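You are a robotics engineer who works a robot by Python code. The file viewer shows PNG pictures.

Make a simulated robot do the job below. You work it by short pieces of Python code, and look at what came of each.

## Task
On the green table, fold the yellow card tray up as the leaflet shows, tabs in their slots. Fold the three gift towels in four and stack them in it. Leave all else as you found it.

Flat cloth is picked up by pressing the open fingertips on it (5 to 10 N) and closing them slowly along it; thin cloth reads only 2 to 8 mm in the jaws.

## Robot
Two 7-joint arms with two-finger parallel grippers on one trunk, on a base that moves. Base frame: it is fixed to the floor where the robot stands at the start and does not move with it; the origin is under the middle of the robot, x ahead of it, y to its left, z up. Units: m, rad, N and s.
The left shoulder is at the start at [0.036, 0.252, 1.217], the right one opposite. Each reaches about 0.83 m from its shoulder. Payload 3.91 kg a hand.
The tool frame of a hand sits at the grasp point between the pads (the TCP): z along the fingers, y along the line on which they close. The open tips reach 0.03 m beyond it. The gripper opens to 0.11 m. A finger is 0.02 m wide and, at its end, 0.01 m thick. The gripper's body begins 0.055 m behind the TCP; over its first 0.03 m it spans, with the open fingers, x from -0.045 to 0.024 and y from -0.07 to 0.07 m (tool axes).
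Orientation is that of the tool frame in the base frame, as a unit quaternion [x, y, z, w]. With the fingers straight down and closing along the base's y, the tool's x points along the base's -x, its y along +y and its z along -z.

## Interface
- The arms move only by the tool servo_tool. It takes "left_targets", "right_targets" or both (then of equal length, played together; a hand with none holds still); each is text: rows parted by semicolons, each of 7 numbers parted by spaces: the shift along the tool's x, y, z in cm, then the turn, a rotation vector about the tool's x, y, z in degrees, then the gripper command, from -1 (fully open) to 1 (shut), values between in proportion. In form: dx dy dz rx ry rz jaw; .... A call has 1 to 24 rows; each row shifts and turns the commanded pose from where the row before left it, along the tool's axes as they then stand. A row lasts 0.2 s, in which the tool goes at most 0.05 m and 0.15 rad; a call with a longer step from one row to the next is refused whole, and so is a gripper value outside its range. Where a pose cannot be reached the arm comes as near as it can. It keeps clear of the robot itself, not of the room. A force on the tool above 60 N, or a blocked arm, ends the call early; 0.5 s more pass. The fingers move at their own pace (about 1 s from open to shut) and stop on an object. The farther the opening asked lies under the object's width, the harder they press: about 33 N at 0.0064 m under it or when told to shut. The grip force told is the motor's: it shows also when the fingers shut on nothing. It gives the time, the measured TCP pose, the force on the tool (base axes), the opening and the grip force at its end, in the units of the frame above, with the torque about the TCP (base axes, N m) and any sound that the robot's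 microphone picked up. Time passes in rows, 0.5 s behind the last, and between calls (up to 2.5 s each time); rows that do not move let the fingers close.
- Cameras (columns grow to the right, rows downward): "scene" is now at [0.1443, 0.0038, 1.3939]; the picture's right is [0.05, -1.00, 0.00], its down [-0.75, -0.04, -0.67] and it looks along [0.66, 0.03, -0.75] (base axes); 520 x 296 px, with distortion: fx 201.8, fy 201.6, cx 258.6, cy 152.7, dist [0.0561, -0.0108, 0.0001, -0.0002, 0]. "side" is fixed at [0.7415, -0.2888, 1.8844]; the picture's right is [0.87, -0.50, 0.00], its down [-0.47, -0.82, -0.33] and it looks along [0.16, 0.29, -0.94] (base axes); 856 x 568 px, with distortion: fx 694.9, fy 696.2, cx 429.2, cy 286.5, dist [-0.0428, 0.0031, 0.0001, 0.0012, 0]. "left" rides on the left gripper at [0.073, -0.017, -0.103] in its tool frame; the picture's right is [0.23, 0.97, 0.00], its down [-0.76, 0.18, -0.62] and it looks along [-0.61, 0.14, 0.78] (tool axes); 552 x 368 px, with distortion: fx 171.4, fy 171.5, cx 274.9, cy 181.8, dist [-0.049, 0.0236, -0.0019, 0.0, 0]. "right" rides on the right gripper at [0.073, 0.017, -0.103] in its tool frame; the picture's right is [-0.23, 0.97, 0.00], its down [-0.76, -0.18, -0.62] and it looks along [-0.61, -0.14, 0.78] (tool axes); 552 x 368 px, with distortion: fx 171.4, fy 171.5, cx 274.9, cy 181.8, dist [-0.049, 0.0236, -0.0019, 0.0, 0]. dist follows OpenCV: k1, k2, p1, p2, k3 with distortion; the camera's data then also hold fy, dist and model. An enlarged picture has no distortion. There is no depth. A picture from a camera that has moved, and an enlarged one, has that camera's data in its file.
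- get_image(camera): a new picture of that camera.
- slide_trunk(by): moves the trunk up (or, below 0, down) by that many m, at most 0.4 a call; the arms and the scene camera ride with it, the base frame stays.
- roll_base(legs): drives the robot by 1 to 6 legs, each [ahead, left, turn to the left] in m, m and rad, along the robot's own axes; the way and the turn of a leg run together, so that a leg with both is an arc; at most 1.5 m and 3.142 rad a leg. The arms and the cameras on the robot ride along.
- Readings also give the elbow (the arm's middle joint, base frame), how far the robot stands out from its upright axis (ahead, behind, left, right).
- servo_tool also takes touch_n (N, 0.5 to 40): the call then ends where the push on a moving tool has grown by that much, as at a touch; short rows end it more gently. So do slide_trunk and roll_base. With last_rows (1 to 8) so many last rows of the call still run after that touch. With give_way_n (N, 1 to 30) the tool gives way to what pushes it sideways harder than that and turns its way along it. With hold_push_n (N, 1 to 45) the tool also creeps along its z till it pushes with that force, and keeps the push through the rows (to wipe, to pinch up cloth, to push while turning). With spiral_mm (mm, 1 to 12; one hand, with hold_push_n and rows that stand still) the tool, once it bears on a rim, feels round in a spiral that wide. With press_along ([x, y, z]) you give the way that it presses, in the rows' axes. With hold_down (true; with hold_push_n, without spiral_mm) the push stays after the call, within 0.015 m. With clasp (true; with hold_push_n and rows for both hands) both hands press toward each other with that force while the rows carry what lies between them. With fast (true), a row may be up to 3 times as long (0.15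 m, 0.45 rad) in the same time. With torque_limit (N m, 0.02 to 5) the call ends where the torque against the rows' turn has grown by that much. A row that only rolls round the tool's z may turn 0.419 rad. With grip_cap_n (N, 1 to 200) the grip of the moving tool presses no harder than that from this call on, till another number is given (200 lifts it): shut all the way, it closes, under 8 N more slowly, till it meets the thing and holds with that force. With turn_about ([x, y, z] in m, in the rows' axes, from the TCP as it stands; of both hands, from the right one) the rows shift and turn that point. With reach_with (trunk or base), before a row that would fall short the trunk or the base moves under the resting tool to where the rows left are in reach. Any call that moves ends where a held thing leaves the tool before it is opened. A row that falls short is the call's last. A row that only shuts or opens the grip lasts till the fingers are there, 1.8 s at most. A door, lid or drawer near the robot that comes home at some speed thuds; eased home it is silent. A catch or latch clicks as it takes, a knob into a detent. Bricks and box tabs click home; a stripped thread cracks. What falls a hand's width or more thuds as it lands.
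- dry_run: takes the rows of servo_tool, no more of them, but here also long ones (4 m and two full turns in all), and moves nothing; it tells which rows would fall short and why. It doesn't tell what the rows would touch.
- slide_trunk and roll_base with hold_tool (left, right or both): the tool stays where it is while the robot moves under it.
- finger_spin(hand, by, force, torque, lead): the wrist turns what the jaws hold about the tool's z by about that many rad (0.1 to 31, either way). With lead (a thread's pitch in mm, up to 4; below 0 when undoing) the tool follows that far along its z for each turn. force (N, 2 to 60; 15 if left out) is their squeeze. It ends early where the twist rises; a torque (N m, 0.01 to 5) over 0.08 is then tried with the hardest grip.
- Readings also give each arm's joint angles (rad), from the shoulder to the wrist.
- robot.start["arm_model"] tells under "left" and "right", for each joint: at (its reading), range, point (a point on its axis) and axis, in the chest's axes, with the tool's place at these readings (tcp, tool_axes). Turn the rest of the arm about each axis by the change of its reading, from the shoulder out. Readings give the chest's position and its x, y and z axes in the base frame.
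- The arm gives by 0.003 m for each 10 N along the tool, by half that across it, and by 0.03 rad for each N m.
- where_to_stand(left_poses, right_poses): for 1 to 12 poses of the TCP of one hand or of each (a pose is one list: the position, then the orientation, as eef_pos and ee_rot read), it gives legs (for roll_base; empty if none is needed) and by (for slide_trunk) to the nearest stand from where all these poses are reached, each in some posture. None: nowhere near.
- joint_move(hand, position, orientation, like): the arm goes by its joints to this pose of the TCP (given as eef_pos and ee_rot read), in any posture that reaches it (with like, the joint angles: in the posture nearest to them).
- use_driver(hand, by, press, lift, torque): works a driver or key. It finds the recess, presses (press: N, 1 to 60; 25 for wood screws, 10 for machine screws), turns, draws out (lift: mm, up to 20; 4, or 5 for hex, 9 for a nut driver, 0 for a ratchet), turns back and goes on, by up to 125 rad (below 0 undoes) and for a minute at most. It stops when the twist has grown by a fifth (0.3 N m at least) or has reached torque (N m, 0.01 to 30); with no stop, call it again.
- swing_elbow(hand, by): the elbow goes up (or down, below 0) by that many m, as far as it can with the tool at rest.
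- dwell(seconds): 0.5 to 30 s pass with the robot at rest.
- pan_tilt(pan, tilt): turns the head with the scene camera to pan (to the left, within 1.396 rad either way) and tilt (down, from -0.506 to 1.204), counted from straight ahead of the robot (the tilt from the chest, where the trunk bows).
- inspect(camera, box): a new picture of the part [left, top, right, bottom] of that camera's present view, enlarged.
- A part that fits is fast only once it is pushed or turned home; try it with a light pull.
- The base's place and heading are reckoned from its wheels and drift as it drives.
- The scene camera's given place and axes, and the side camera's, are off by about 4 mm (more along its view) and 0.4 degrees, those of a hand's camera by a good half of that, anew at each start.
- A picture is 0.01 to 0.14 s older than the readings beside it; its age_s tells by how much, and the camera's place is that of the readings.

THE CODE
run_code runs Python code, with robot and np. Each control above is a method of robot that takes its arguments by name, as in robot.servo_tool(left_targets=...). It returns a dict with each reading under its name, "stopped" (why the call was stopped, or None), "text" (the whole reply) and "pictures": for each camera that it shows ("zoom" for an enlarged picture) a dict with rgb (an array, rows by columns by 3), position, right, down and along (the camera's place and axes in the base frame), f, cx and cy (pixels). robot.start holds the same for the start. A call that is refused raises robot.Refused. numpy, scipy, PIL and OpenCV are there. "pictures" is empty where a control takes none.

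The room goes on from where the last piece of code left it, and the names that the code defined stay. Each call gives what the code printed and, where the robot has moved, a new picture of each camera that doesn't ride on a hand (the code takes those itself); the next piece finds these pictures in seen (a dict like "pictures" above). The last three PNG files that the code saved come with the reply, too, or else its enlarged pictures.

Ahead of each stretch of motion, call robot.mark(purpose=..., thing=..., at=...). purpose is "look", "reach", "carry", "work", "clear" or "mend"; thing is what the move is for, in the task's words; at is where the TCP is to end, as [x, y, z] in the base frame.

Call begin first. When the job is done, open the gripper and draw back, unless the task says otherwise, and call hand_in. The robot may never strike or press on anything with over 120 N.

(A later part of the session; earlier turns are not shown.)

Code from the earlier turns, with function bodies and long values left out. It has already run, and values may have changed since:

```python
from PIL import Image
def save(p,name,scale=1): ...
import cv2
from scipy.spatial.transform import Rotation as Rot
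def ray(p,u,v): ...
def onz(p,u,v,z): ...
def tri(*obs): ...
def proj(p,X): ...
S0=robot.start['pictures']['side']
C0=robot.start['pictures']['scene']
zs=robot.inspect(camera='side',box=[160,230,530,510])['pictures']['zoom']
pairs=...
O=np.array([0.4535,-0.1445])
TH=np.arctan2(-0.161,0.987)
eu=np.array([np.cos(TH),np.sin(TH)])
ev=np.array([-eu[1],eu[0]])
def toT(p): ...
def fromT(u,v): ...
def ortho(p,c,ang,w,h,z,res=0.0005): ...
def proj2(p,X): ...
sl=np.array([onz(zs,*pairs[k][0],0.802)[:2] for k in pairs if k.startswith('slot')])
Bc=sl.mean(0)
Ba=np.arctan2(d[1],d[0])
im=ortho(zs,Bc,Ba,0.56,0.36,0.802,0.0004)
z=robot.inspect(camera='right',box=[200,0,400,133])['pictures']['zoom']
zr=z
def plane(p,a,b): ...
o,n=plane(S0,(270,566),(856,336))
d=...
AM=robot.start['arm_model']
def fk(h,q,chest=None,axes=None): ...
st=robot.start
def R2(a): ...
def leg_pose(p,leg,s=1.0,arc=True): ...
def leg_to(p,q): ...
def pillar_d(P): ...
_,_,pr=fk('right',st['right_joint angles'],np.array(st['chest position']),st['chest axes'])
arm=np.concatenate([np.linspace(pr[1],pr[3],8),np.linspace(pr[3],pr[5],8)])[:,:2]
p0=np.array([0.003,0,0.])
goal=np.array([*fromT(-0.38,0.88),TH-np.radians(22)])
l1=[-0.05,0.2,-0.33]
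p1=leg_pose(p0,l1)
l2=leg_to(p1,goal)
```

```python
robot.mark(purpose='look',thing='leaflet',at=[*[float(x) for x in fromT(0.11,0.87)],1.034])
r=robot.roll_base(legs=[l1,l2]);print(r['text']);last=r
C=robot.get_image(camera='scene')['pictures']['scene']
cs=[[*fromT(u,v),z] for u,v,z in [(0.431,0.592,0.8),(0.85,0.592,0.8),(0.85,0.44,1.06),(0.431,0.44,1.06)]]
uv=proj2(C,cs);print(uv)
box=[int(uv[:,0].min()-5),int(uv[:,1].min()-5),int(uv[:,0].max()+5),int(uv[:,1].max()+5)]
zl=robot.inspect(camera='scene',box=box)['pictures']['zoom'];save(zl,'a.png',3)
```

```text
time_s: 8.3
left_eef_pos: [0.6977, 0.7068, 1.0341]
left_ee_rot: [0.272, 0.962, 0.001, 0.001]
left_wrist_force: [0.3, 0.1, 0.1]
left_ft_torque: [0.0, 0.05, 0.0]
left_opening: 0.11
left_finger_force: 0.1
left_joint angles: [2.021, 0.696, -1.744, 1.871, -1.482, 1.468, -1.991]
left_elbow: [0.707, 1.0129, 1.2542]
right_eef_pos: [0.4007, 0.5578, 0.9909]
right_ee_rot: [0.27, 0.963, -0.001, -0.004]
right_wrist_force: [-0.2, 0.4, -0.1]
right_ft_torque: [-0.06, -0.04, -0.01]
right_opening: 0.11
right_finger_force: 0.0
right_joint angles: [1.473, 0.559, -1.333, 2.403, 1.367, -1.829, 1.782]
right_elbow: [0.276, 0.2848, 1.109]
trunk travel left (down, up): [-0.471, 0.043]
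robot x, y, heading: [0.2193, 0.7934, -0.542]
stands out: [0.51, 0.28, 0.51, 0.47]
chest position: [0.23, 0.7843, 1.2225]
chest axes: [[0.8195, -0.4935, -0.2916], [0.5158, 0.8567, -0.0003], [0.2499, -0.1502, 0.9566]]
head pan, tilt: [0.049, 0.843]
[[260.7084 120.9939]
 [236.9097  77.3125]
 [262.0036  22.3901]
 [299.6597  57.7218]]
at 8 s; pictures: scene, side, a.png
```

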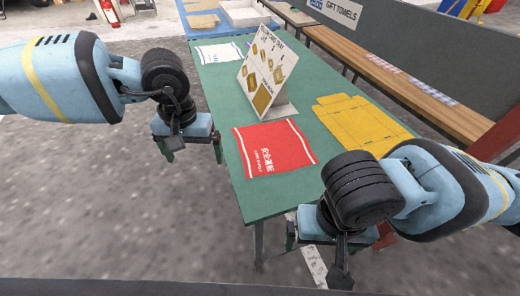

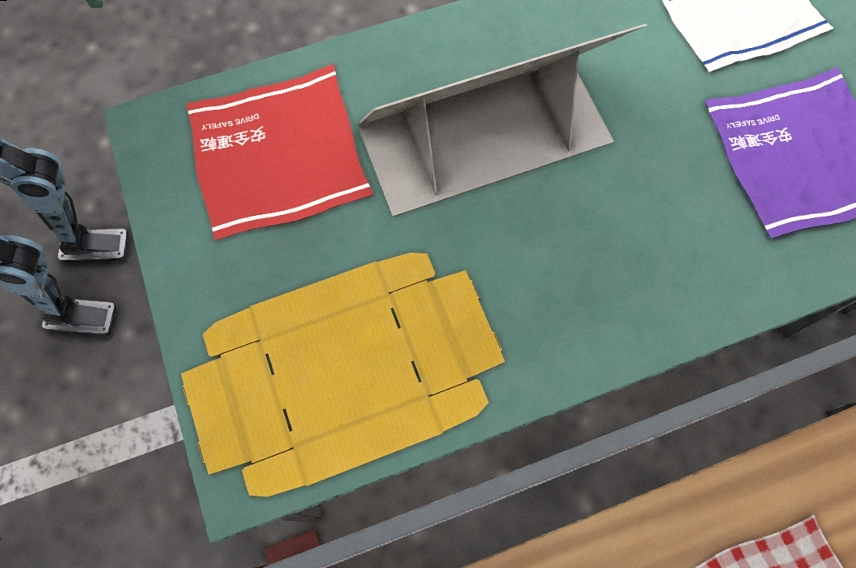

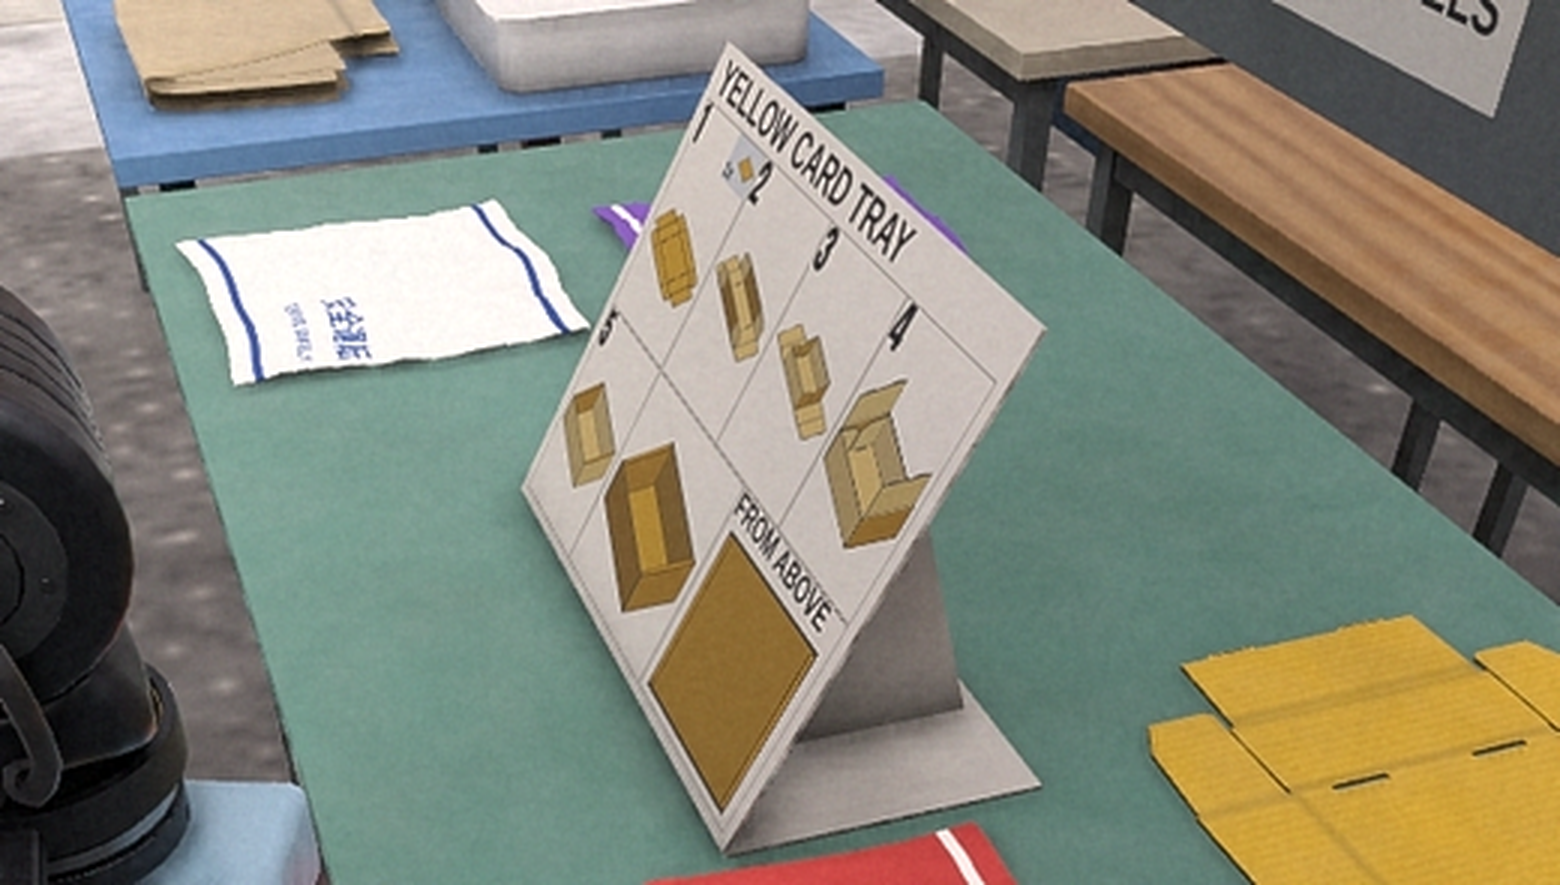

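```python
def back(zp,uv,p):
    o,d=ray(zp,*uv);return o+d
cor=[(728,40),(1047,329),(724,850),(521,490)]
pts=np.array([back(zl,(u/3,v/3),C) for u,v in cor])
W,H=1400,1000
acc=np.zeros((H,W,3));wt=np.zeros((H,W,1))
for box in ([225,20,311,69],[225,50,311,99],[225,75,311,124]):
    z=robot.inspect(camera='scene',box=box)['pictures']['zoom']
    uv=proj2(z,pts).astype(np.float32)
    M=cv2.getPerspectiveTransform(uv,np.float32([[0,0],[W,0],[W,H],[0,H]]))
    m=cv2.warpPerspective(np.ones(z['rgb'].shape[:2],np.float32),M,(W,H))>0.999
    acc+=cv2.warpPerspective(z['rgb'],M,(W,H),flags=cv2.INTER_CUBIC)*m[...,None];wt+=m[...,None]
Image.fromarray((acc/np.maximum(wt,1)).astype(np.uint8)).save('a.png')
z=robot.inspect(camera='scene',box=[290,0,400,62])['pictures']['zoom'];save(z,'b.png',2)
```

```text
at 8 s; pictures: a.png, b.png
```

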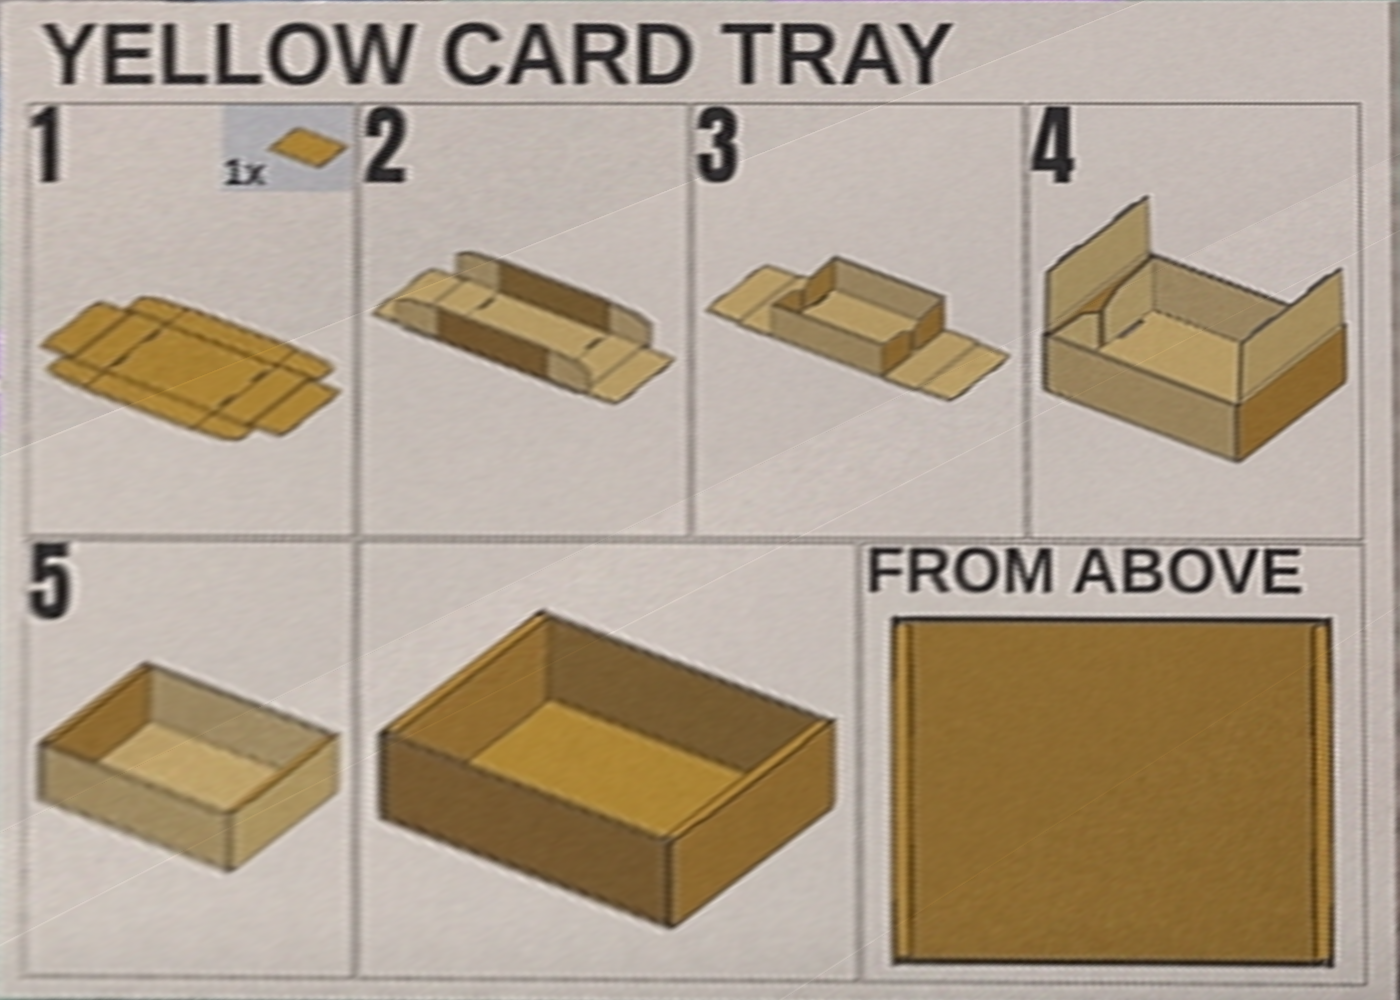

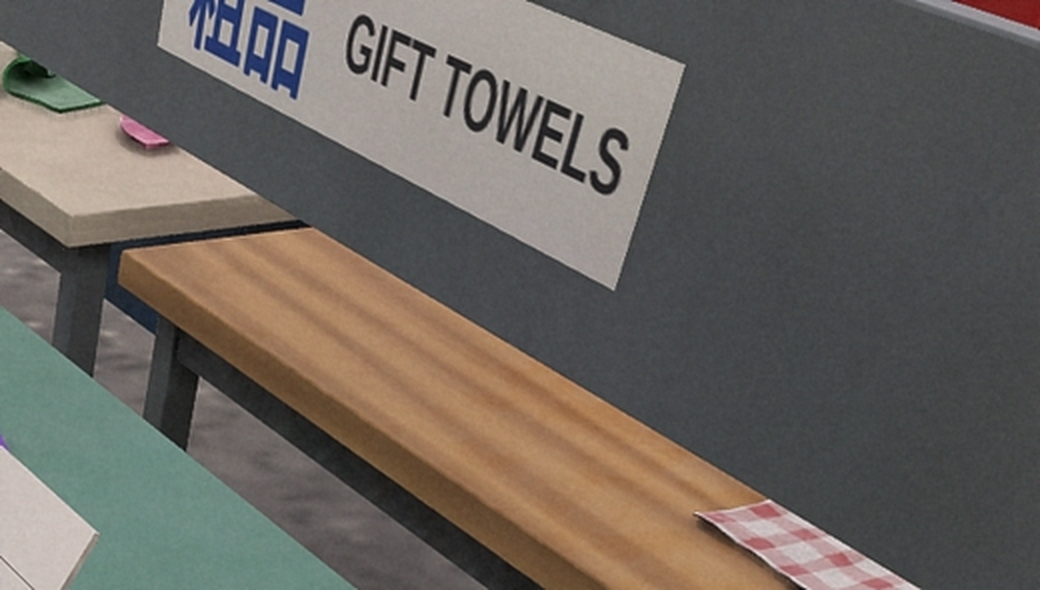

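```python
p=np.array(last['robot x, y, heading']);goal=np.array([*fromT(-0.19,0.53),TH-np.radians(37)])
l=leg_to(p,goal);print(l)
robot.mark(purpose='reach',thing='yellow card tray',at=[*[float(x) for x in fromT(0.28,0.39)],1.034])
r=robot.roll_base(legs=[l]);print(r['text']);last=r
L=robot.get_image(camera='left')['pictures']['left'];Rr=robot.get_image(camera='right')['pictures']['right']
save(L,'l.png',2);save(Rr,'r.png',2)
```

```text
[0.34410974555003476, -0.2182091515802153, -0.26546827040845866]
time_s: 14.9
left_eef_pos: [0.7761, 0.3675, 1.0341]
left_ee_rot: [0.354, 0.935, 0.001, 0.001]
left_wrist_force: [0.3, 0.0, 0.1]
left_ft_torque: [0.0, 0.05, 0.0]
left_opening: 0.11
left_finger_force: 0.1
left_joint angles: [2.021, 0.696, -1.744, 1.871, -1.482, 1.468, -1.991]
left_elbow: [0.8381, 0.6679, 1.2539]
right_eef_pos: [0.4569, 0.2724, 0.9909]
right_ee_rot: [0.352, 0.936, 0.0, -0.004]
right_wrist_force: [-0.1, 0.4, 0.0]
right_ft_torque: [-0.05, -0.03, -0.01]
right_opening: 0.11
right_finger_force: 0.1
right_joint angles: [1.473, 0.559, -1.333, 2.403, 1.367, -1.829, 1.782]
right_elbow: [0.2871, 0.0249, 1.1092]
trunk travel left (down, up): [-0.471, 0.043]
robot x, y, heading: [0.31, 0.5368, -0.718]
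stands out: [0.51, 0.28, 0.51, 0.47]
chest position: [0.3281, 0.5247, 1.2224]
chest axes: [[0.7216, -0.6279, -0.2916], [0.6564, 0.7544, 0.0], [0.22, -0.1914, 0.9565]]
head pan, tilt: [0.049, 0.843]
stops so far: 1
stopped in leg 1: the robot was blocked (the scanner: something stands in the base's way); the commanded pose is now the measured one
at 15 s; pictures: scene, side, l.png, r.png
```

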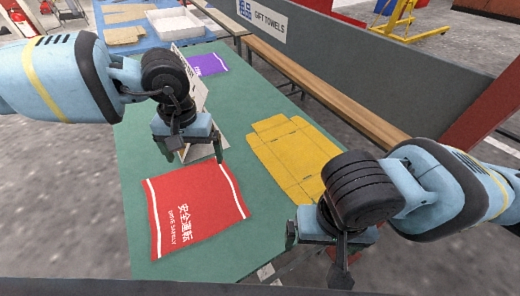

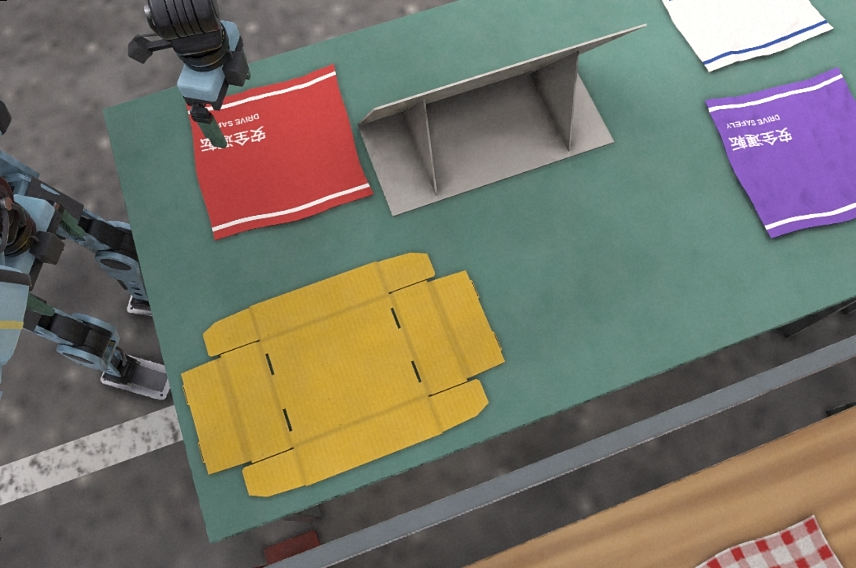

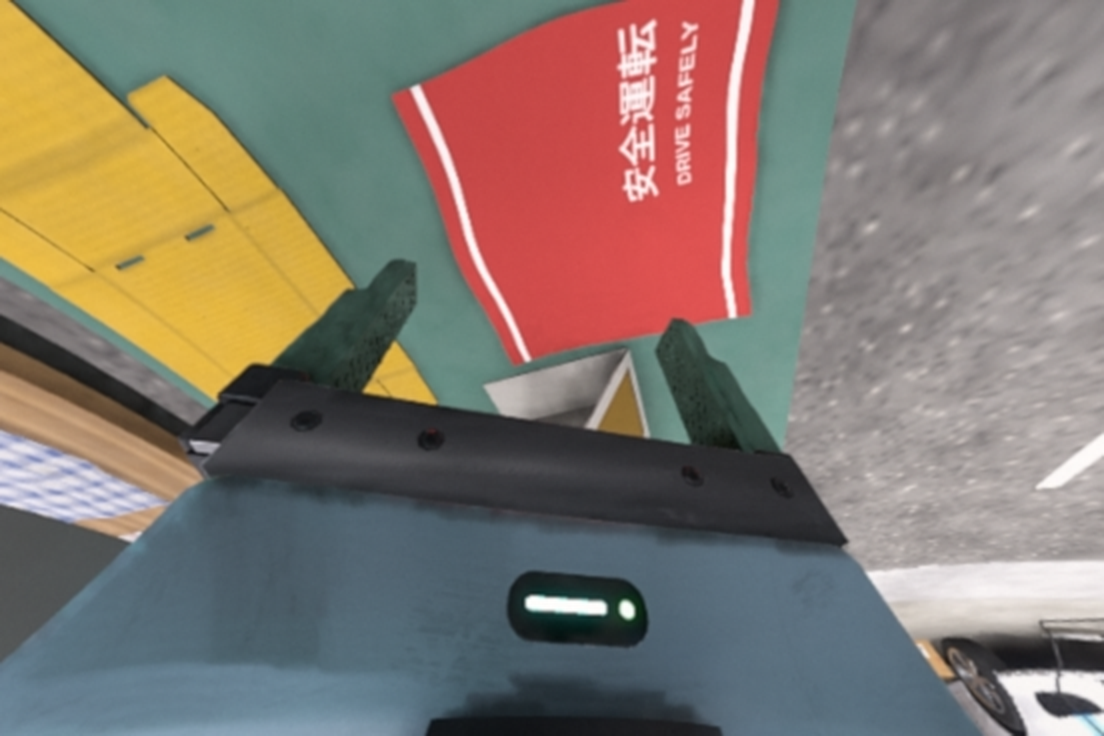

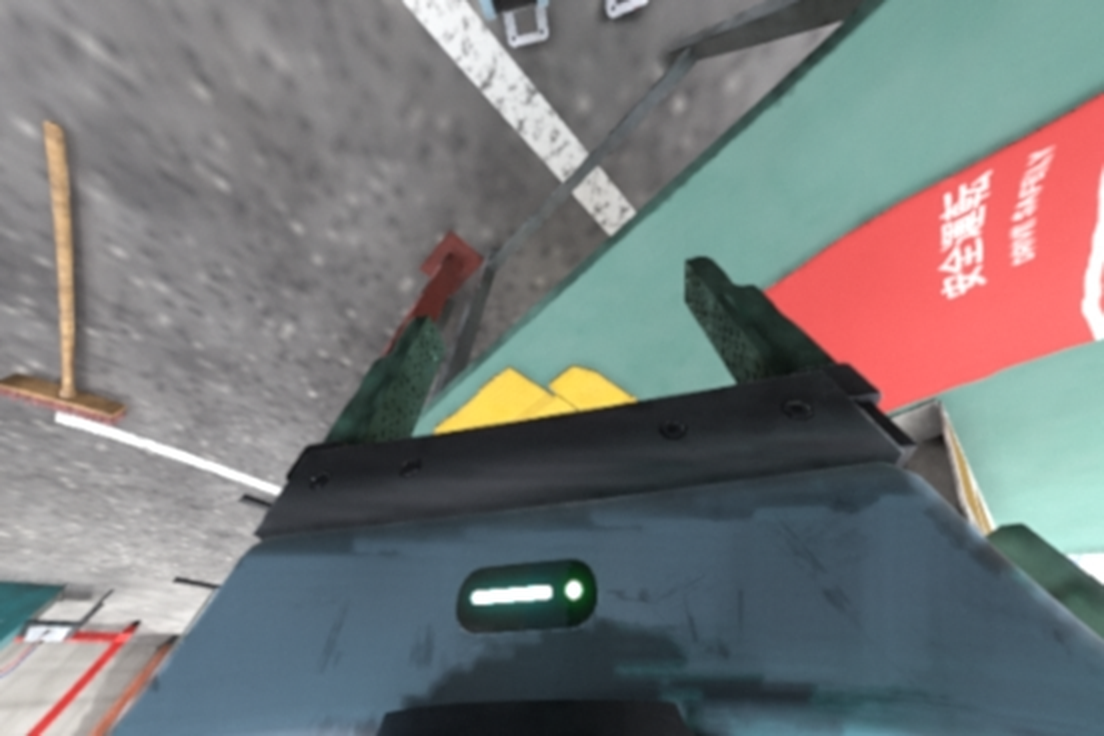

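```python
p=np.array(last['robot x, y, heading']);print(toT(p),np.degrees(p[2]-TH))
goal=np.array([*fromT(-0.255,0.50),p[2]])
l=leg_to(p,goal);print(l)
robot.mark(purpose='reach',thing='yellow card tray',at=[*[float(x) for x in fromT(0.226,0.406)],1.034])
r=robot.roll_base(legs=[l]);print(r['text']);last=r
L=robot.get_image(camera='left')['pictures']['left'];Rr=robot.get_image(camera='right')['pictures']['right']
save(L,'l.png',2)
```

```text
[-0.2513  0.6493] -31.873845705260123
[0.07571197813287121, -0.12874348204431066, 0.0]
time_s: 17.0
left_eef_pos: [0.7504, 0.2238, 1.034]
left_ee_rot: [0.353, 0.936, 0.001, 0.001]
left_wrist_force: [0.2, 0.0, -0.2]
left_ft_torque: [0.0, 0.04, -0.01]
left_opening: 0.11
left_finger_force: 0.0
left_joint angles: [2.021, 0.696, -1.744, 1.871, -1.482, 1.468, -1.991]
left_elbow: [0.8121, 0.525, 1.2538]
right_eef_pos: [0.4318, 0.1276, 0.9907]
right_ee_rot: [0.351, 0.936, 0.0, -0.004]
right_wrist_force: [-0.3, 0.2, -0.1]
right_ft_torque: [-0.03, -0.05, -0.01]
right_opening: 0.11
right_finger_force: 0.1
right_joint angles: [1.473, 0.559, -1.333, 2.403, 1.367, -1.829, 1.782]
right_elbow: [0.2629, -0.119, 1.1089]
trunk travel left (down, up): [-0.471, 0.043]
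robot x, y, heading: [0.2894, 0.3926, -0.718]
stands out: [0.51, 0.28, 0.51, 0.47]
chest position: [0.3028, 0.3795, 1.2224]
chest axes: [[0.7235, -0.6256, -0.2918], [0.6542, 0.7563, 0.0004], [0.2204, -0.1912, 0.9565]]
head pan, tilt: [0.049, 0.843]
stops so far: 1
at 17 s; pictures: scene, side, l.png
```

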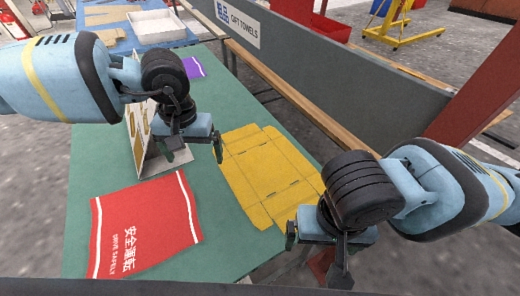

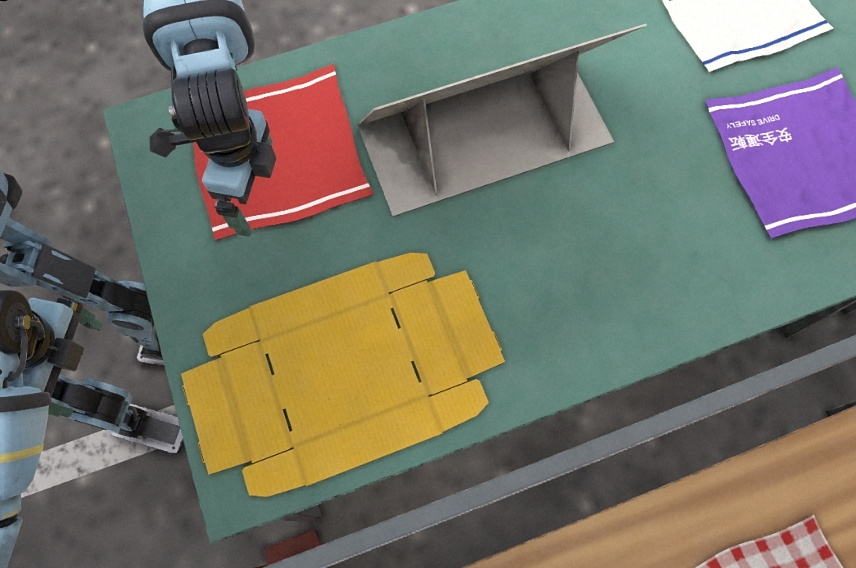

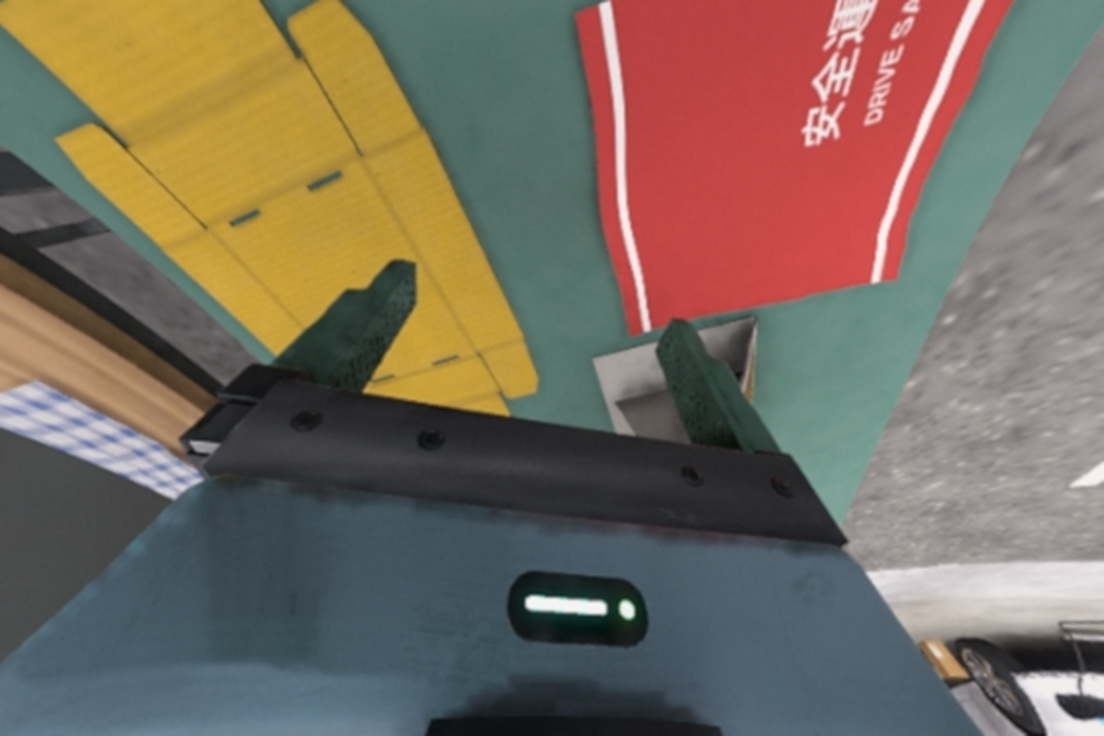

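```python
from scipy.optimize import least_squares
from scipy.ndimage import map_coordinates
ZT=0.800
def Hrot(p,a,ang):
    T=np.eye(4);R=Rot.from_rotvec(np.array(a,float)*np.radians(ang)).as_matrix();T[:3,:3]=R;T[:3,3]=np.array(p)-R@np.array(p);return T
def blank(pose,A={}):
    # A: wL,wR (long walls +Y,-Y), eLF,eLN,eRF,eRN (ears), oF,oN (outer ends), iF,iN (inner, total of both creases)
    g=lambda k:A.get(k,0.)
    T0=np.eye(4);T0[:2,:2]=R2(pose[2]);T0[:3,3]=[pose[0],pose[1],pose[3] if len(pose)>3 else ZT+0.0015]
    out={}
    def add(n,T,pts): P=np.array([[x,y,0,1] for x,y in pts]);out[n]=(T@P.T).T[:,:3]
    add('base',T0,[(-.1135,-.0888),(.1135,-.0888),(.1135,.0888),(-.1135,.0888)])
    for s,n in((1,'L'),(-1,'R')):
        Tw=T0@Hrot([0,s*.0888,0],[s,0,0],g('w'+n))
        add('w'+n,Tw,[(-.1107,s*.0888),(-.1107,s*.152),(.1107,s*.152),(.1107,s*.0888)])
        for e,m in((1,'F'),(-1,'N')):
            Te=Tw@Hrot([e*.1097,0,0],[0,-e,0],g('e'+n+m))
            add('e'+n+m,Te,[(e*.1107,s*.0925),(e*.1915,s*.0925),(e*.195,s*.096),(e*.195,s*.1345),(e*.170,s*.146),(e*.1107,s*.150)])
            add('s'+n+m,T0,[(e*.1045,s*.029),(e*.109,s*.029),(e*.109,s*.0658),(e*.1045,s*.0658)])
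    for e,m in((1,'F'),(-1,'N')):
        To=T0@Hrot([e*.1135,0,0],[0,-e,0],g('o'+m))
        add('o'+m,To,[(e*.1135,-.0903),(e*.177,-.0903),(e*.177,.0903),(e*.1135,.0903)])
        Ti=To@Hrot([e*.177,0,0],[0,-e,0],g('i'+m)/2+g('d'+m))@Hrot([e*.184,0,0],[0,-e,0],g('i'+m)/2-g('d'+m))
        add('i'+m,Ti,[(e*.184,-.086),(e*.2442,-.0835),(e*.2442,-.065),(e*.2475,-.063),(e*.2475,-.032),(e*.2442,-.030),(e*.2442,.030),(e*.2475,.032),(e*.2475,.063),(e*.2442,.065),(e*.2442,.0835),(e*.184,.086)])
    return out
def overlay(p,polys,name,sc=1.5,col=(255,0,255)):
    im=cv2.resize(p['rgb'],None,fx=sc,fy=sc,interpolation=cv2.INTER_CUBIC)
    for P in (polys.values() if isinstance(polys,dict) else polys):
        Q=np.concatenate([np.linspace(P[i],P[(i+1)%len(P)],6) for i in range(len(P))])
        if ((Q-p['position'])@p['along']).min()<0.02: continue
        uv=(proj2(p,Q)+0.5)*sc-0.5
        cv2.polylines(im,[np.round(uv*16).astype(np.int32)],False,col,1,cv2.LINE_AA,4)
    Image.fromarray(im).save(name)
EDG={'wL':[1],'wR':[1],'eLF':[2,3,4],'eLN':[2,3,4],'eRF':[2,3,4],'eRN':[2,3,4],'iF':[0,1,5,9,10],'iN':[0,1,5,9,10]}
def edgepts(B,edg):
    P=[];D=[];Cn=[]
    for n,ids in edg.items():
        for i in ids:
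            a,b=B[n][i],B[n][(i+1)%len(B[n])]
            k={'w':14,'b':10}.get(n[0],4)
            for s in (np.arange(k)+.5)/k: P.append(a+(b-a)*s);D.append((b-a)/np.linalg.norm(b-a));Cn.append(B[n].mean(0))
    return np.array(P),np.array(D),np.array(Cn)
def fit(pics,pose,A={},free=(),edg=EDG,wins=(0.016,0.008,0.004,0.003),freez=False,verbose=True):
    pose=list(pose)+([ZT+0.0015] if len(pose)==3 else []);A=dict(A)
    def unpack(x):
        a=dict(A);a.update({k:v*100 for k,v in zip(free,x[4:])});return [x[0],x[1],x[2],x[3] if freez else pose[3]],a
    x=np.array(pose+[A.get(k,0)/100 for k in free])
    for w in wins:
        P,D,Cn=edgepts(blank(*unpack(x)),edg);obs=[]
        for p in pics:
            f=p['rgb'].astype(np.float32);yl=(f[...,0]-f[...,2])/(f.sum(2)+30);gr=(f[...,1]-f[...,0])/(f.sum(2)+30)
            uv=proj2(p,P);t=proj2(p,P+D*0.001)-uv;t/=np.linalg.norm(t,axis=1)[:,None];n=np.stack([-t[:,1],t[:,0]],1)
            n*=np.sign(((uv-proj2(p,Cn))*n).sum(1))[:,None]
            dep=(P-p['position'])@p['along'];Hh,Ww=yl.shape
            for i in range(len(P)):
                if dep[i]<0.03: continue
                wp=max(3,w*p['f']/dep[i]);s=np.arange(-wp,wp,0.25);q=uv[i]+s[:,None]*n[i]
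                if q.min()<1 or q[:,0].max()>Ww-2 or q[:,1].max()>Hh-2: continue
                y=map_coordinates(yl,[q[:,1],q[:,0]],order=1);g=map_coordinates(gr,[q[:,1],q[:,0]],order=1);r_=map_coordinates(f[...,0],[q[:,1],q[:,0]],order=1)
                if y[0]<0.2 or y[-1]>0.08 or g[-1]<0.03: continue
                j=np.argmax(y<0.13);j0=max(0,j-12);j1=min(len(s)-1,j+8)
                j=j0+np.argmax(r_[j0:j1+1]<(r_[j0]+r_[j1])/2)
                obs.append((p,i,q[j],n[i],dep[i]/p['f']))
        def res(x):
            P,_,_=edgepts(blank(*unpack(x)),edg);U={id(p):proj2(p,P) for p in pics}
            return np.array([(U[id(p)][i]-q)@n*s*1000 for p,i,q,n,s in obs]+[(x[3]-pose[3])*(0.01 if freez else 100)])
        sol=least_squares(res,x,loss='soft_l1',f_scale=0.5,x_scale=0.01);x=sol.x
    po,a=unpack(x)
    if verbose: print('n',len(obs),'mad mm %.2f'%np.median(abs(sol.fun)),np.round(po,4),'deg %.2f'%np.degrees(po[2]),{k:round(a[k],1) for k in free})
    return np.array(po),a
def zoom(cam,pts,m=8):
    p=robot.get_image(camera=cam)['pictures'][cam];uv=proj2(p,np.array(pts));Hh,Ww=p['rgb'].shape[:2]
    box=[int(max(0,uv[:,0].min()-m)),int(max(0,uv[:,1].min()-m)),int(min(Ww,uv[:,0].max()+m)),int(min(Hh,uv[:,1].max()+m))]
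    return robot.inspect(camera=cam,box=box)['pictures']['zoom']
def allp(B): return np.concatenate(list(B.values()))
P0=[*Bc,Ba]
ps,_=fit([zs],P0)
zc=zoom('scene',allp(blank(P0)));pc,_=fit([zc],P0);fit([zc],pc,freez=True)
zl=robot.inspect(camera='left',box=[0,0,300,210])['pictures']['zoom'];pl,_=fit([zl],P0);fit([zl],pl,freez=True)
overlay(zc,blank(pc),'a.png',2);overlay(zl,blank(pl),'b.png',2)
```

```text
n 116 mad mm 0.35 [ 0.7426 -0.0091 -0.1517  0.8015] deg -8.69 {}
n 78 mad mm 0.03 [ 0.7451 -0.0064 -0.144   0.8015] deg -8.25 {}
n 78 mad mm 0.00 [ 0.7452 -0.0065 -0.1441  0.8013] deg -8.25 {}
n 69 mad mm 0.28 [ 0.7407 -0.0077 -0.1547  0.8015] deg -8.86 {}
n 69 mad mm 0.05 [ 0.7408 -0.0075 -0.1552  0.802 ] deg -8.89 {}
at 17 s; pictures: a.png, b.png
```

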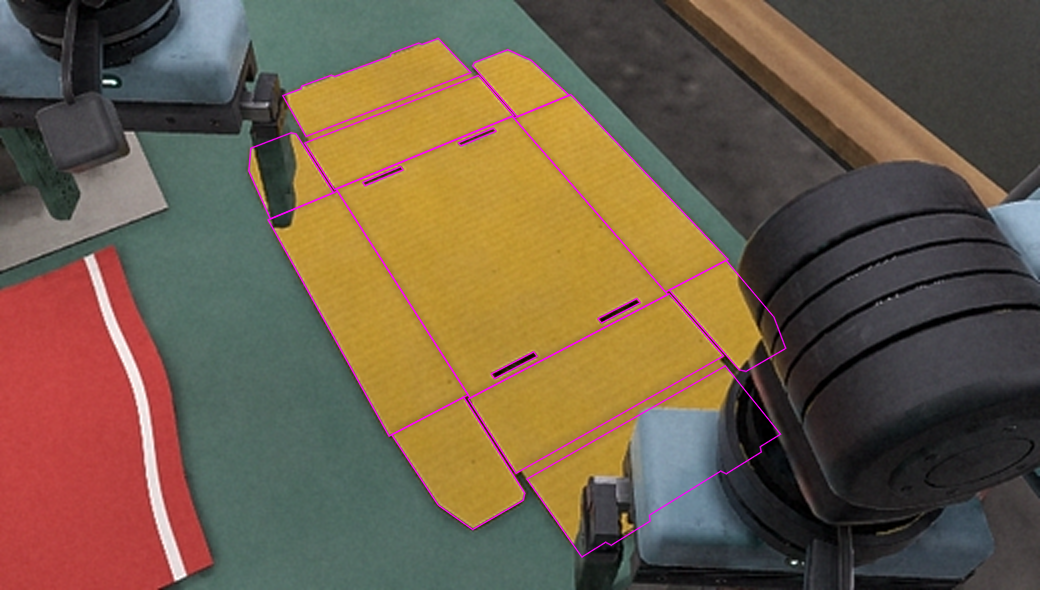

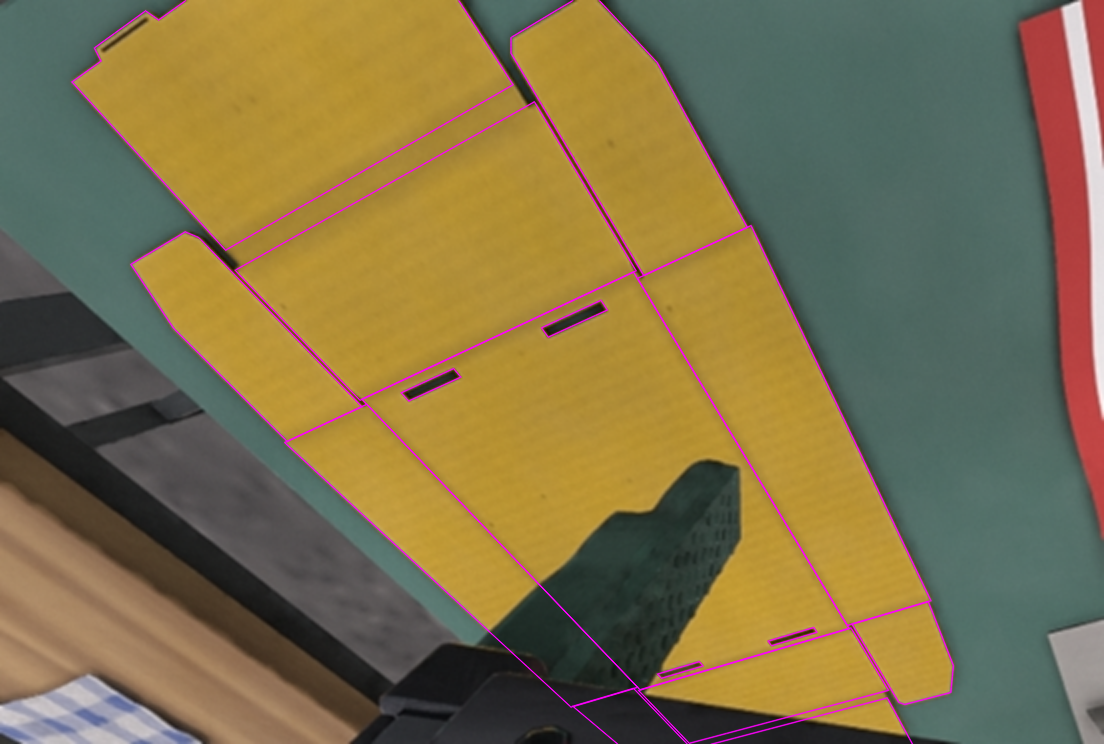

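```python
from scipy.spatial.transform import Slerp
from scipy.interpolate import PchipInterpolator
DOWN=np.diag([-1.,1,-1])
def Rz(a): return Rot.from_euler('z',a,degrees=True).as_matrix()
def Rx(a): return Rot.from_euler('x',a,degrees=True).as_matrix()
def Ry(a): return Rot.from_euler('y',a,degrees=True).as_matrix()
def jaw(w): return float(np.clip(1-2*w/0.11,-1,1))
JW={'left':0.11,'right':0.11}
def cur(h): return np.array(last[h+'_eef_pos'],float),Rot.from_quat(last[h+'_ee_rot']).as_matrix(),JW[h]
def bw(B,X,Y,z): return np.array([*(np.array(B[:2])+R2(B[2])@[X,Y]),ZT+z])
def wb(B,p): return np.array([*(R2(-B[2])@(np.array(p[:2])-B[:2])),p[2]-ZT])
def ori(B,psi,tx=0,ty=0,own=0):
    # tx>0: top of the hand leans to -Y ; ty>0: top leans to +X ; own>0: top leans to the camera's side
    return Rz(np.degrees(B[2]))@Rx(tx)@Ry(ty)@Rz(psi)@Ry(-own)@DOWN
def tip(P,R,w,side=0):
    # pose with the point (side*w/2 along tool y, 0.03 along z) at P
    return (np.array(P)-R@np.array([0,side*w/2,0.03]),R,w)
def dense(wps,smooth=True):
    P=np.array([w[0] for w in wps]);Rs=Rot.from_matrix([w[1] for w in wps]);W=np.array([w[2] for w in wps])
    d=np.maximum(np.maximum(np.linalg.norm(np.diff(P,axis=0),axis=1),(Rs[:-1].inv()*Rs[1:]).magnitude()/3),1e-4)
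    t=np.r_[0,np.cumsum(d)];s=np.linspace(0,t[-1],400)
    Pp=PchipInterpolator(t,P)(s) if smooth else np.stack([np.interp(s,t,P[:,i]) for i in range(3)],1)
    Rr=Slerp(t,Rs)(s);Ww=np.interp(s,t,W)
    c=np.r_[0,np.cumsum(np.maximum(np.maximum(np.linalg.norm(np.diff(Pp,axis=0),axis=1),(Rr[:-1].inv()*Rr[1:]).magnitude()/3),1e-7))]
    return c,Pp,Rr,Ww
def sample(D,n):
    c,Pp,Rr,Ww=D;s=np.linspace(0,c[-1],n+1);Rs=Slerp(c,Rr)(s).as_matrix()
    return [(np.array([np.interp(x,c,Pp[:,i]) for i in range(3)]),Rs[k],float(np.interp(x,c,Ww))) for k,x in enumerate(s)]
def torows(seq):
    out=[]
    for a,b in zip(seq[:-1],seq[1:]):
        d=a[1].T@(b[0]-a[0])*100;rv=Rot.from_matrix(a[1].T@b[1]).as_rotvec(degrees=True)
        out.append('%.3f %.3f %.3f %.3f %.3f %.3f %.3f'%(*d,*rv,jaw(b[2])))
    return out
def plan(left=None,right=None,step=0.04,n=None,smooth=True,start={}):
    D={h:dense([start.get(h,cur(h))]+list(w),smooth) for h,w in(('left',left),('right',right)) if w is not None}
    n=n or max(1,int(np.ceil(max(d[0][-1] for d in D.values())/step)))
    return {h:sample(d,n) for h,d in D.items()}
def ik(h,q,p,R,ch=None):
    ch=ch or (np.array(last['chest position']),last['chest axes']);q=np.array(q,float);rg=np.array(AM[h]['range'])
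    def err(q):
        t,Rt,_=fk(h,q,*ch);return np.r_[p-t,0.3*Rot.from_matrix(R@Rt.T).as_rotvec()]
    for it in range(30):
        e=err(q)
        if np.linalg.norm(e)<2e-4: break
        t,Rt,pts=fk(h,q,*ch);J=np.stack([(e-err(q+1e-4*np.eye(7)[i]))/1e-4 for i in range(7)],1)
        q=np.clip(q+J.T@np.linalg.solve(J@J.T+1e-4*np.eye(6),e),rg[:,0]+.02,rg[:,1]-.02)
    return q,np.linalg.norm(err(q)),fk(h,q,*ch)[2]
def armclear(pts):
    A=np.concatenate([np.linspace(pts[1],pts[3],6),np.linspace(pts[3],pts[5],8)])
    return min(pillar_d(a) for a in A)
def check(seqs,dry=True,every=False):
    for h,seq in seqs.items():
        q=last[h+'_joint angles'];worst=0;cl=9
        for s in seq[1:]:
            q,e,pts=ik(h,q,s[0],s[1]);worst=max(worst,e);cl=min(cl,armclear(pts))
        print(h,'rows',len(seq)-1,'ikerr %.4f'%worst,'pillar %.3f'%cl,'q',q.round(2),'elbow',toT(pts[3]).round(2),round(pts[3][2],2),'ext %.3f'%np.linalg.norm(pts[5]-pts[1]))
    if dry:
        k=int(np.ceil((len(seq)-1)/24))
        print(robot.dry_run(**{h+'_targets':';'.join(torows(s[::k]+([s[-1]] if (len(s)-1)%k else []))) for h,s in seqs.items()})['text'])
CMD={}
def show(r,hs=('left','right')):
    for h in hs:
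        print(h,'pos',r[h+'_eef_pos'],'tipB',(wb(BP,cur(h)[0]+cur(h)[1][:,2]*0.03)*1000).round(1),'F',r[h+'_wrist_force'],'Fb',(R2(-BP[2])@np.array(r[h+'_wrist_force'][:2])).round(1),'T',r[h+'_ft_torque'],'open',r[h+'_opening'],r[h+'_finger_force'],'q',np.round(r[h+'_joint angles'],2),'pillar %.3f'%pillar_d(r[h+'_elbow']))
    known=('time_s','left_','right_','trunk travel','robot x','stands out','chest','head pan','stops so far')
    for ln in r['text'].split('\n'):
        if not ln.startswith(known) or 'mean' in ln: print('  >>',ln)
def run(seqs,tail=0,quiet=False,**kw):
    global last
    rows={h:torows(s+[s[-1]]*tail) for h,s in seqs.items()};n=len(next(iter(rows.values())));k=int(np.ceil(n/24));m=int(np.ceil(n/k))
    for i in range(0,n,m):
        last=robot.servo_tool(**{h+'_targets':';'.join(v[i:i+m]) for h,v in rows.items()},**kw)
        if last['stopped']: break
    for h,s in seqs.items(): JW[h]=s[-1][2];CMD[h]=s[-1]
    if not quiet: show(last,seqs.keys())
    return last
def mark(purpose,thing,pose): robot.mark(purpose=purpose,thing=thing,at=[round(float(x),3) for x in (pose[0] if isinstance(pose,tuple) else pose)])
BP=np.array([0.742,-0.008,-0.151])
BT=np.array([*fromT(0.125,0.26),TH+np.radians(15)])
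h0=lambda B,z:tip(bw(B,0,0.055,z),ori(B,-58,own=18),0.08)
Lw=[(h0(BP,0.09)),h0(BP,0.012)]
check(plan(left=Lw));check(plan(left=Lw+[h0(BT,0.012)]))
Rw=[tip(bw(BT,0,-0.16,0.06),ori(BT,0,tx=2),0.08,-1),tip(bw(BT,0,-0.16,0.0),ori(BT,0,tx=2),0.08,-1),tip(bw(BT,0,-0.13,0.045),ori(BT,0,tx=20),0.03,-1)]
check(plan(right=Rw[:2]));check(plan(right=Rw))
```

```text
left rows 8 ikerr 0.0000 pillar 0.409 q [ 1.66  0.26 -1.87  1.3  -1.92  0.94 -2.38] elbow [0.22 0.58] 1.14 ext 0.546
every row is in reach
left rows 13 ikerr 0.0000 pillar 0.399 q [ 1.63  0.32 -1.94  1.92 -2.28  1.24 -1.52] elbow [0.22 0.6 ] 1.13 ext 0.417
every row is in reach
right rows 10 ikerr 0.0000 pillar 0.093 q [ 1.43  0.3  -1.47  1.22  1.23 -1.4   0.11] elbow [-0.13  0.05] 1.08 ext 0.559
every row is in reach
right rows 13 ikerr 0.0000 pillar 0.093 q [ 1.46  0.31 -1.32  1.08  1.52 -1.52 -0.1 ] elbow [-0.13  0.05] 1.09 ext 0.580
every row is in reach
at 17 s; pictures: scene, side
```

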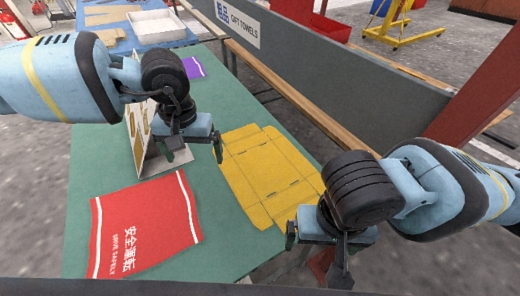

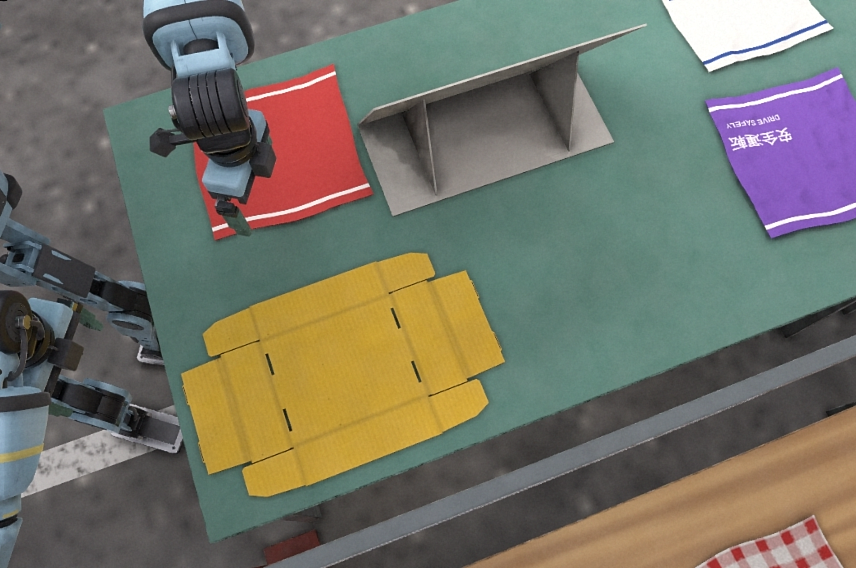

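```python
h0=lambda B,z:tip(bw(B,0,0.035,z),ori(B,-78,own=15),0.08)
s=plan(left=[h0(BP,0.06),h0(BP,0.014)]);check(s,dry=False)
mark('reach','yellow card tray',h0(BP,0.003))
run(s)
run(plan(left=[h0(BP,-0.003)],step=0.004),touch_n=4)
L=robot.get_image(camera='left')['pictures']['left'];overlay(L,blank(BP),'l.png',2)
```

```text
left rows 9 ikerr 0.0000 pillar 0.403 q [ 1.63  0.19 -1.79  1.12 -1.73  0.97 -2.94] elbow [0.21 0.56] 1.13 ext 0.574
left pos [0.747, 0.0347, 0.8424] tipB [ 0.2 35.4 13.4] F [0.1, -0.3, -0.2] Fb [ 0.1 -0.3] T [0.02, 0.03, 0.0] open 0.08 0.1 q [ 1.62  0.19 -1.77  1.12 -1.74  0.98 -2.95] pillar 0.642
  >> left joints allow a turn about the tool's z of: [0.0, -6.109]
left pos [0.7471, 0.0348, 0.8348] tipB [ 0.2 35.5  5.8] F [0.2, 0.0, 0.2] Fb [0.2 0. ] T [0.0, 0.08, -0.02] open 0.08 0.0 q [ 1.6   0.19 -1.78  1.1  -1.75  0.97 -2.96] pillar 0.640
  >> left joints allow a turn about the tool's z of: [0.0, -6.109]
  >> stopped in row 4 (left hand): the force on the tool changed by as much as was asked; the commanded pose now lies on the row's line, as far along as the tool got
at 21 s; pictures: scene, side, l.png
```

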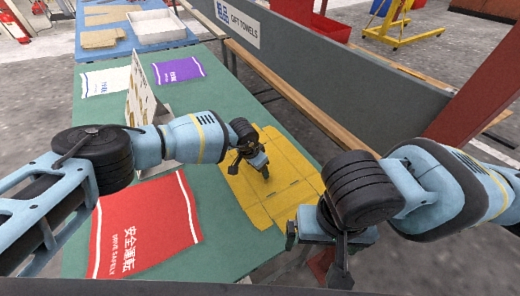

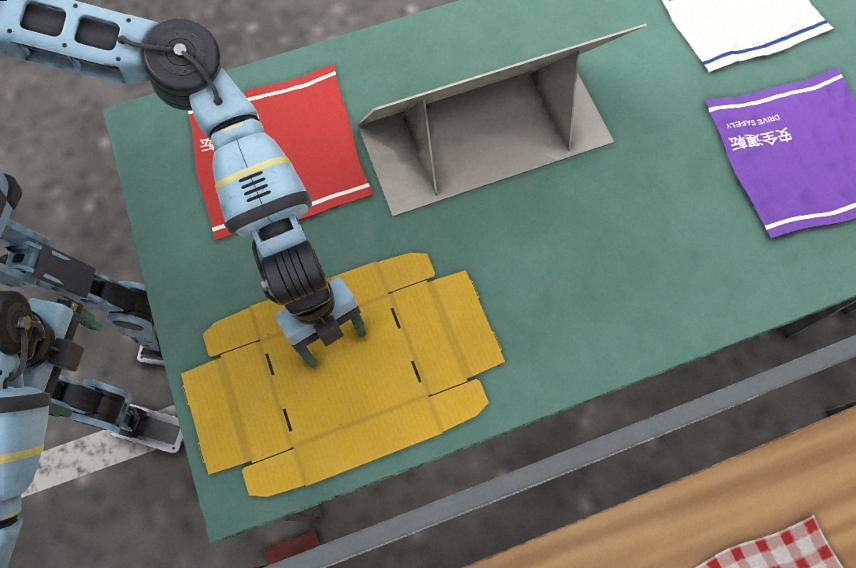

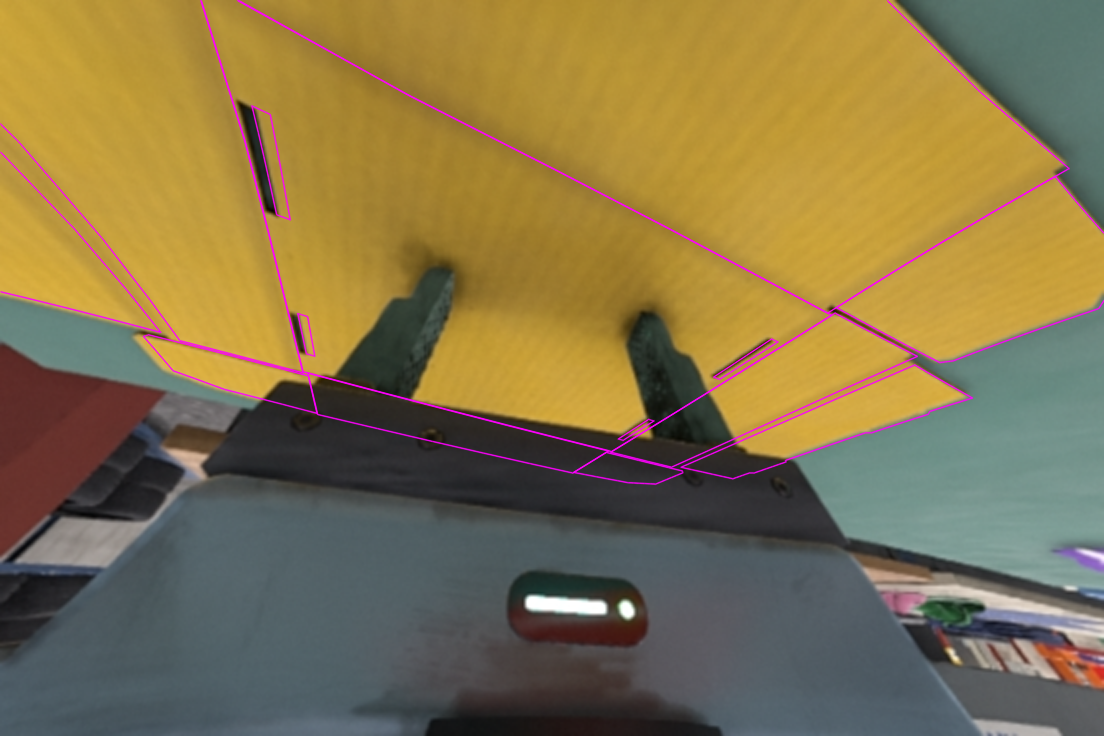

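```python
z0=0.0055
Bs=[BP+(BT-BP)*t for t in np.linspace(0,1,6)]
s=plan(left=[h0(B,z0) for B in Bs[1:]],step=0.013,start={'left':h0(BP,z0)});check(s,dry=False)
Rh=h0(BP,0)[1];pa=(Rh.T@np.array([0,0,-1.])).round(4).tolist();print(pa)
rows=torows(s['left']);zero='0 0 0 0 0 0 %.3f'%jaw(0.08)
mark('carry','yellow card tray',h0(BT,z0))
last=robot.servo_tool(left_targets=';'.join([zero]*3+rows),hold_push_n=8,press_along=pa,hold_down=True)
BP=BT.copy();show(last,['left'])
zc=zoom('scene',allp(blank(BP)));zs=zoom('side',allp(blank(BP)))
pc,_=fit([zc],BP);ps,_=fit([zs],BP);print(BT)
overlay(zc,blank(pc),'a.png',2);overlay(zs,blank(ps),'b.png',1.3)
```

```text
left rows 13 ikerr 0.0000 pillar 0.395 q [ 1.6   0.33 -1.88  1.82 -2.18  1.14 -2.01] elbow [0.22 0.6 ] 1.12 ext 0.441
[0.2588, 0.0, 0.9659]
left pos [0.6139, 0.1332, 0.8357] tipB [ 1.  33.6  6.8] F [1.8, -2.2, 6.9] Fb [ 1.6 -2.4] T [-0.09, 0.11, 0.04] open 0.0798 0.2 q [ 1.59  0.34 -1.87  1.82 -2.19  1.14 -2.02] pillar 0.690
  >> left joints allow a turn about the tool's z of: [1.396, -5.76]
n 0 mad mm 0.00 [0.5998 0.0901 0.1005 0.8015] deg 5.76 {}
n 4 mad mm 0.02 [0.6167 0.0819 0.1004 0.8015] deg 5.75 {}
[0.6187 0.092  0.1001]
at 24 s; pictures: scene, side, a.png, b.png
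```

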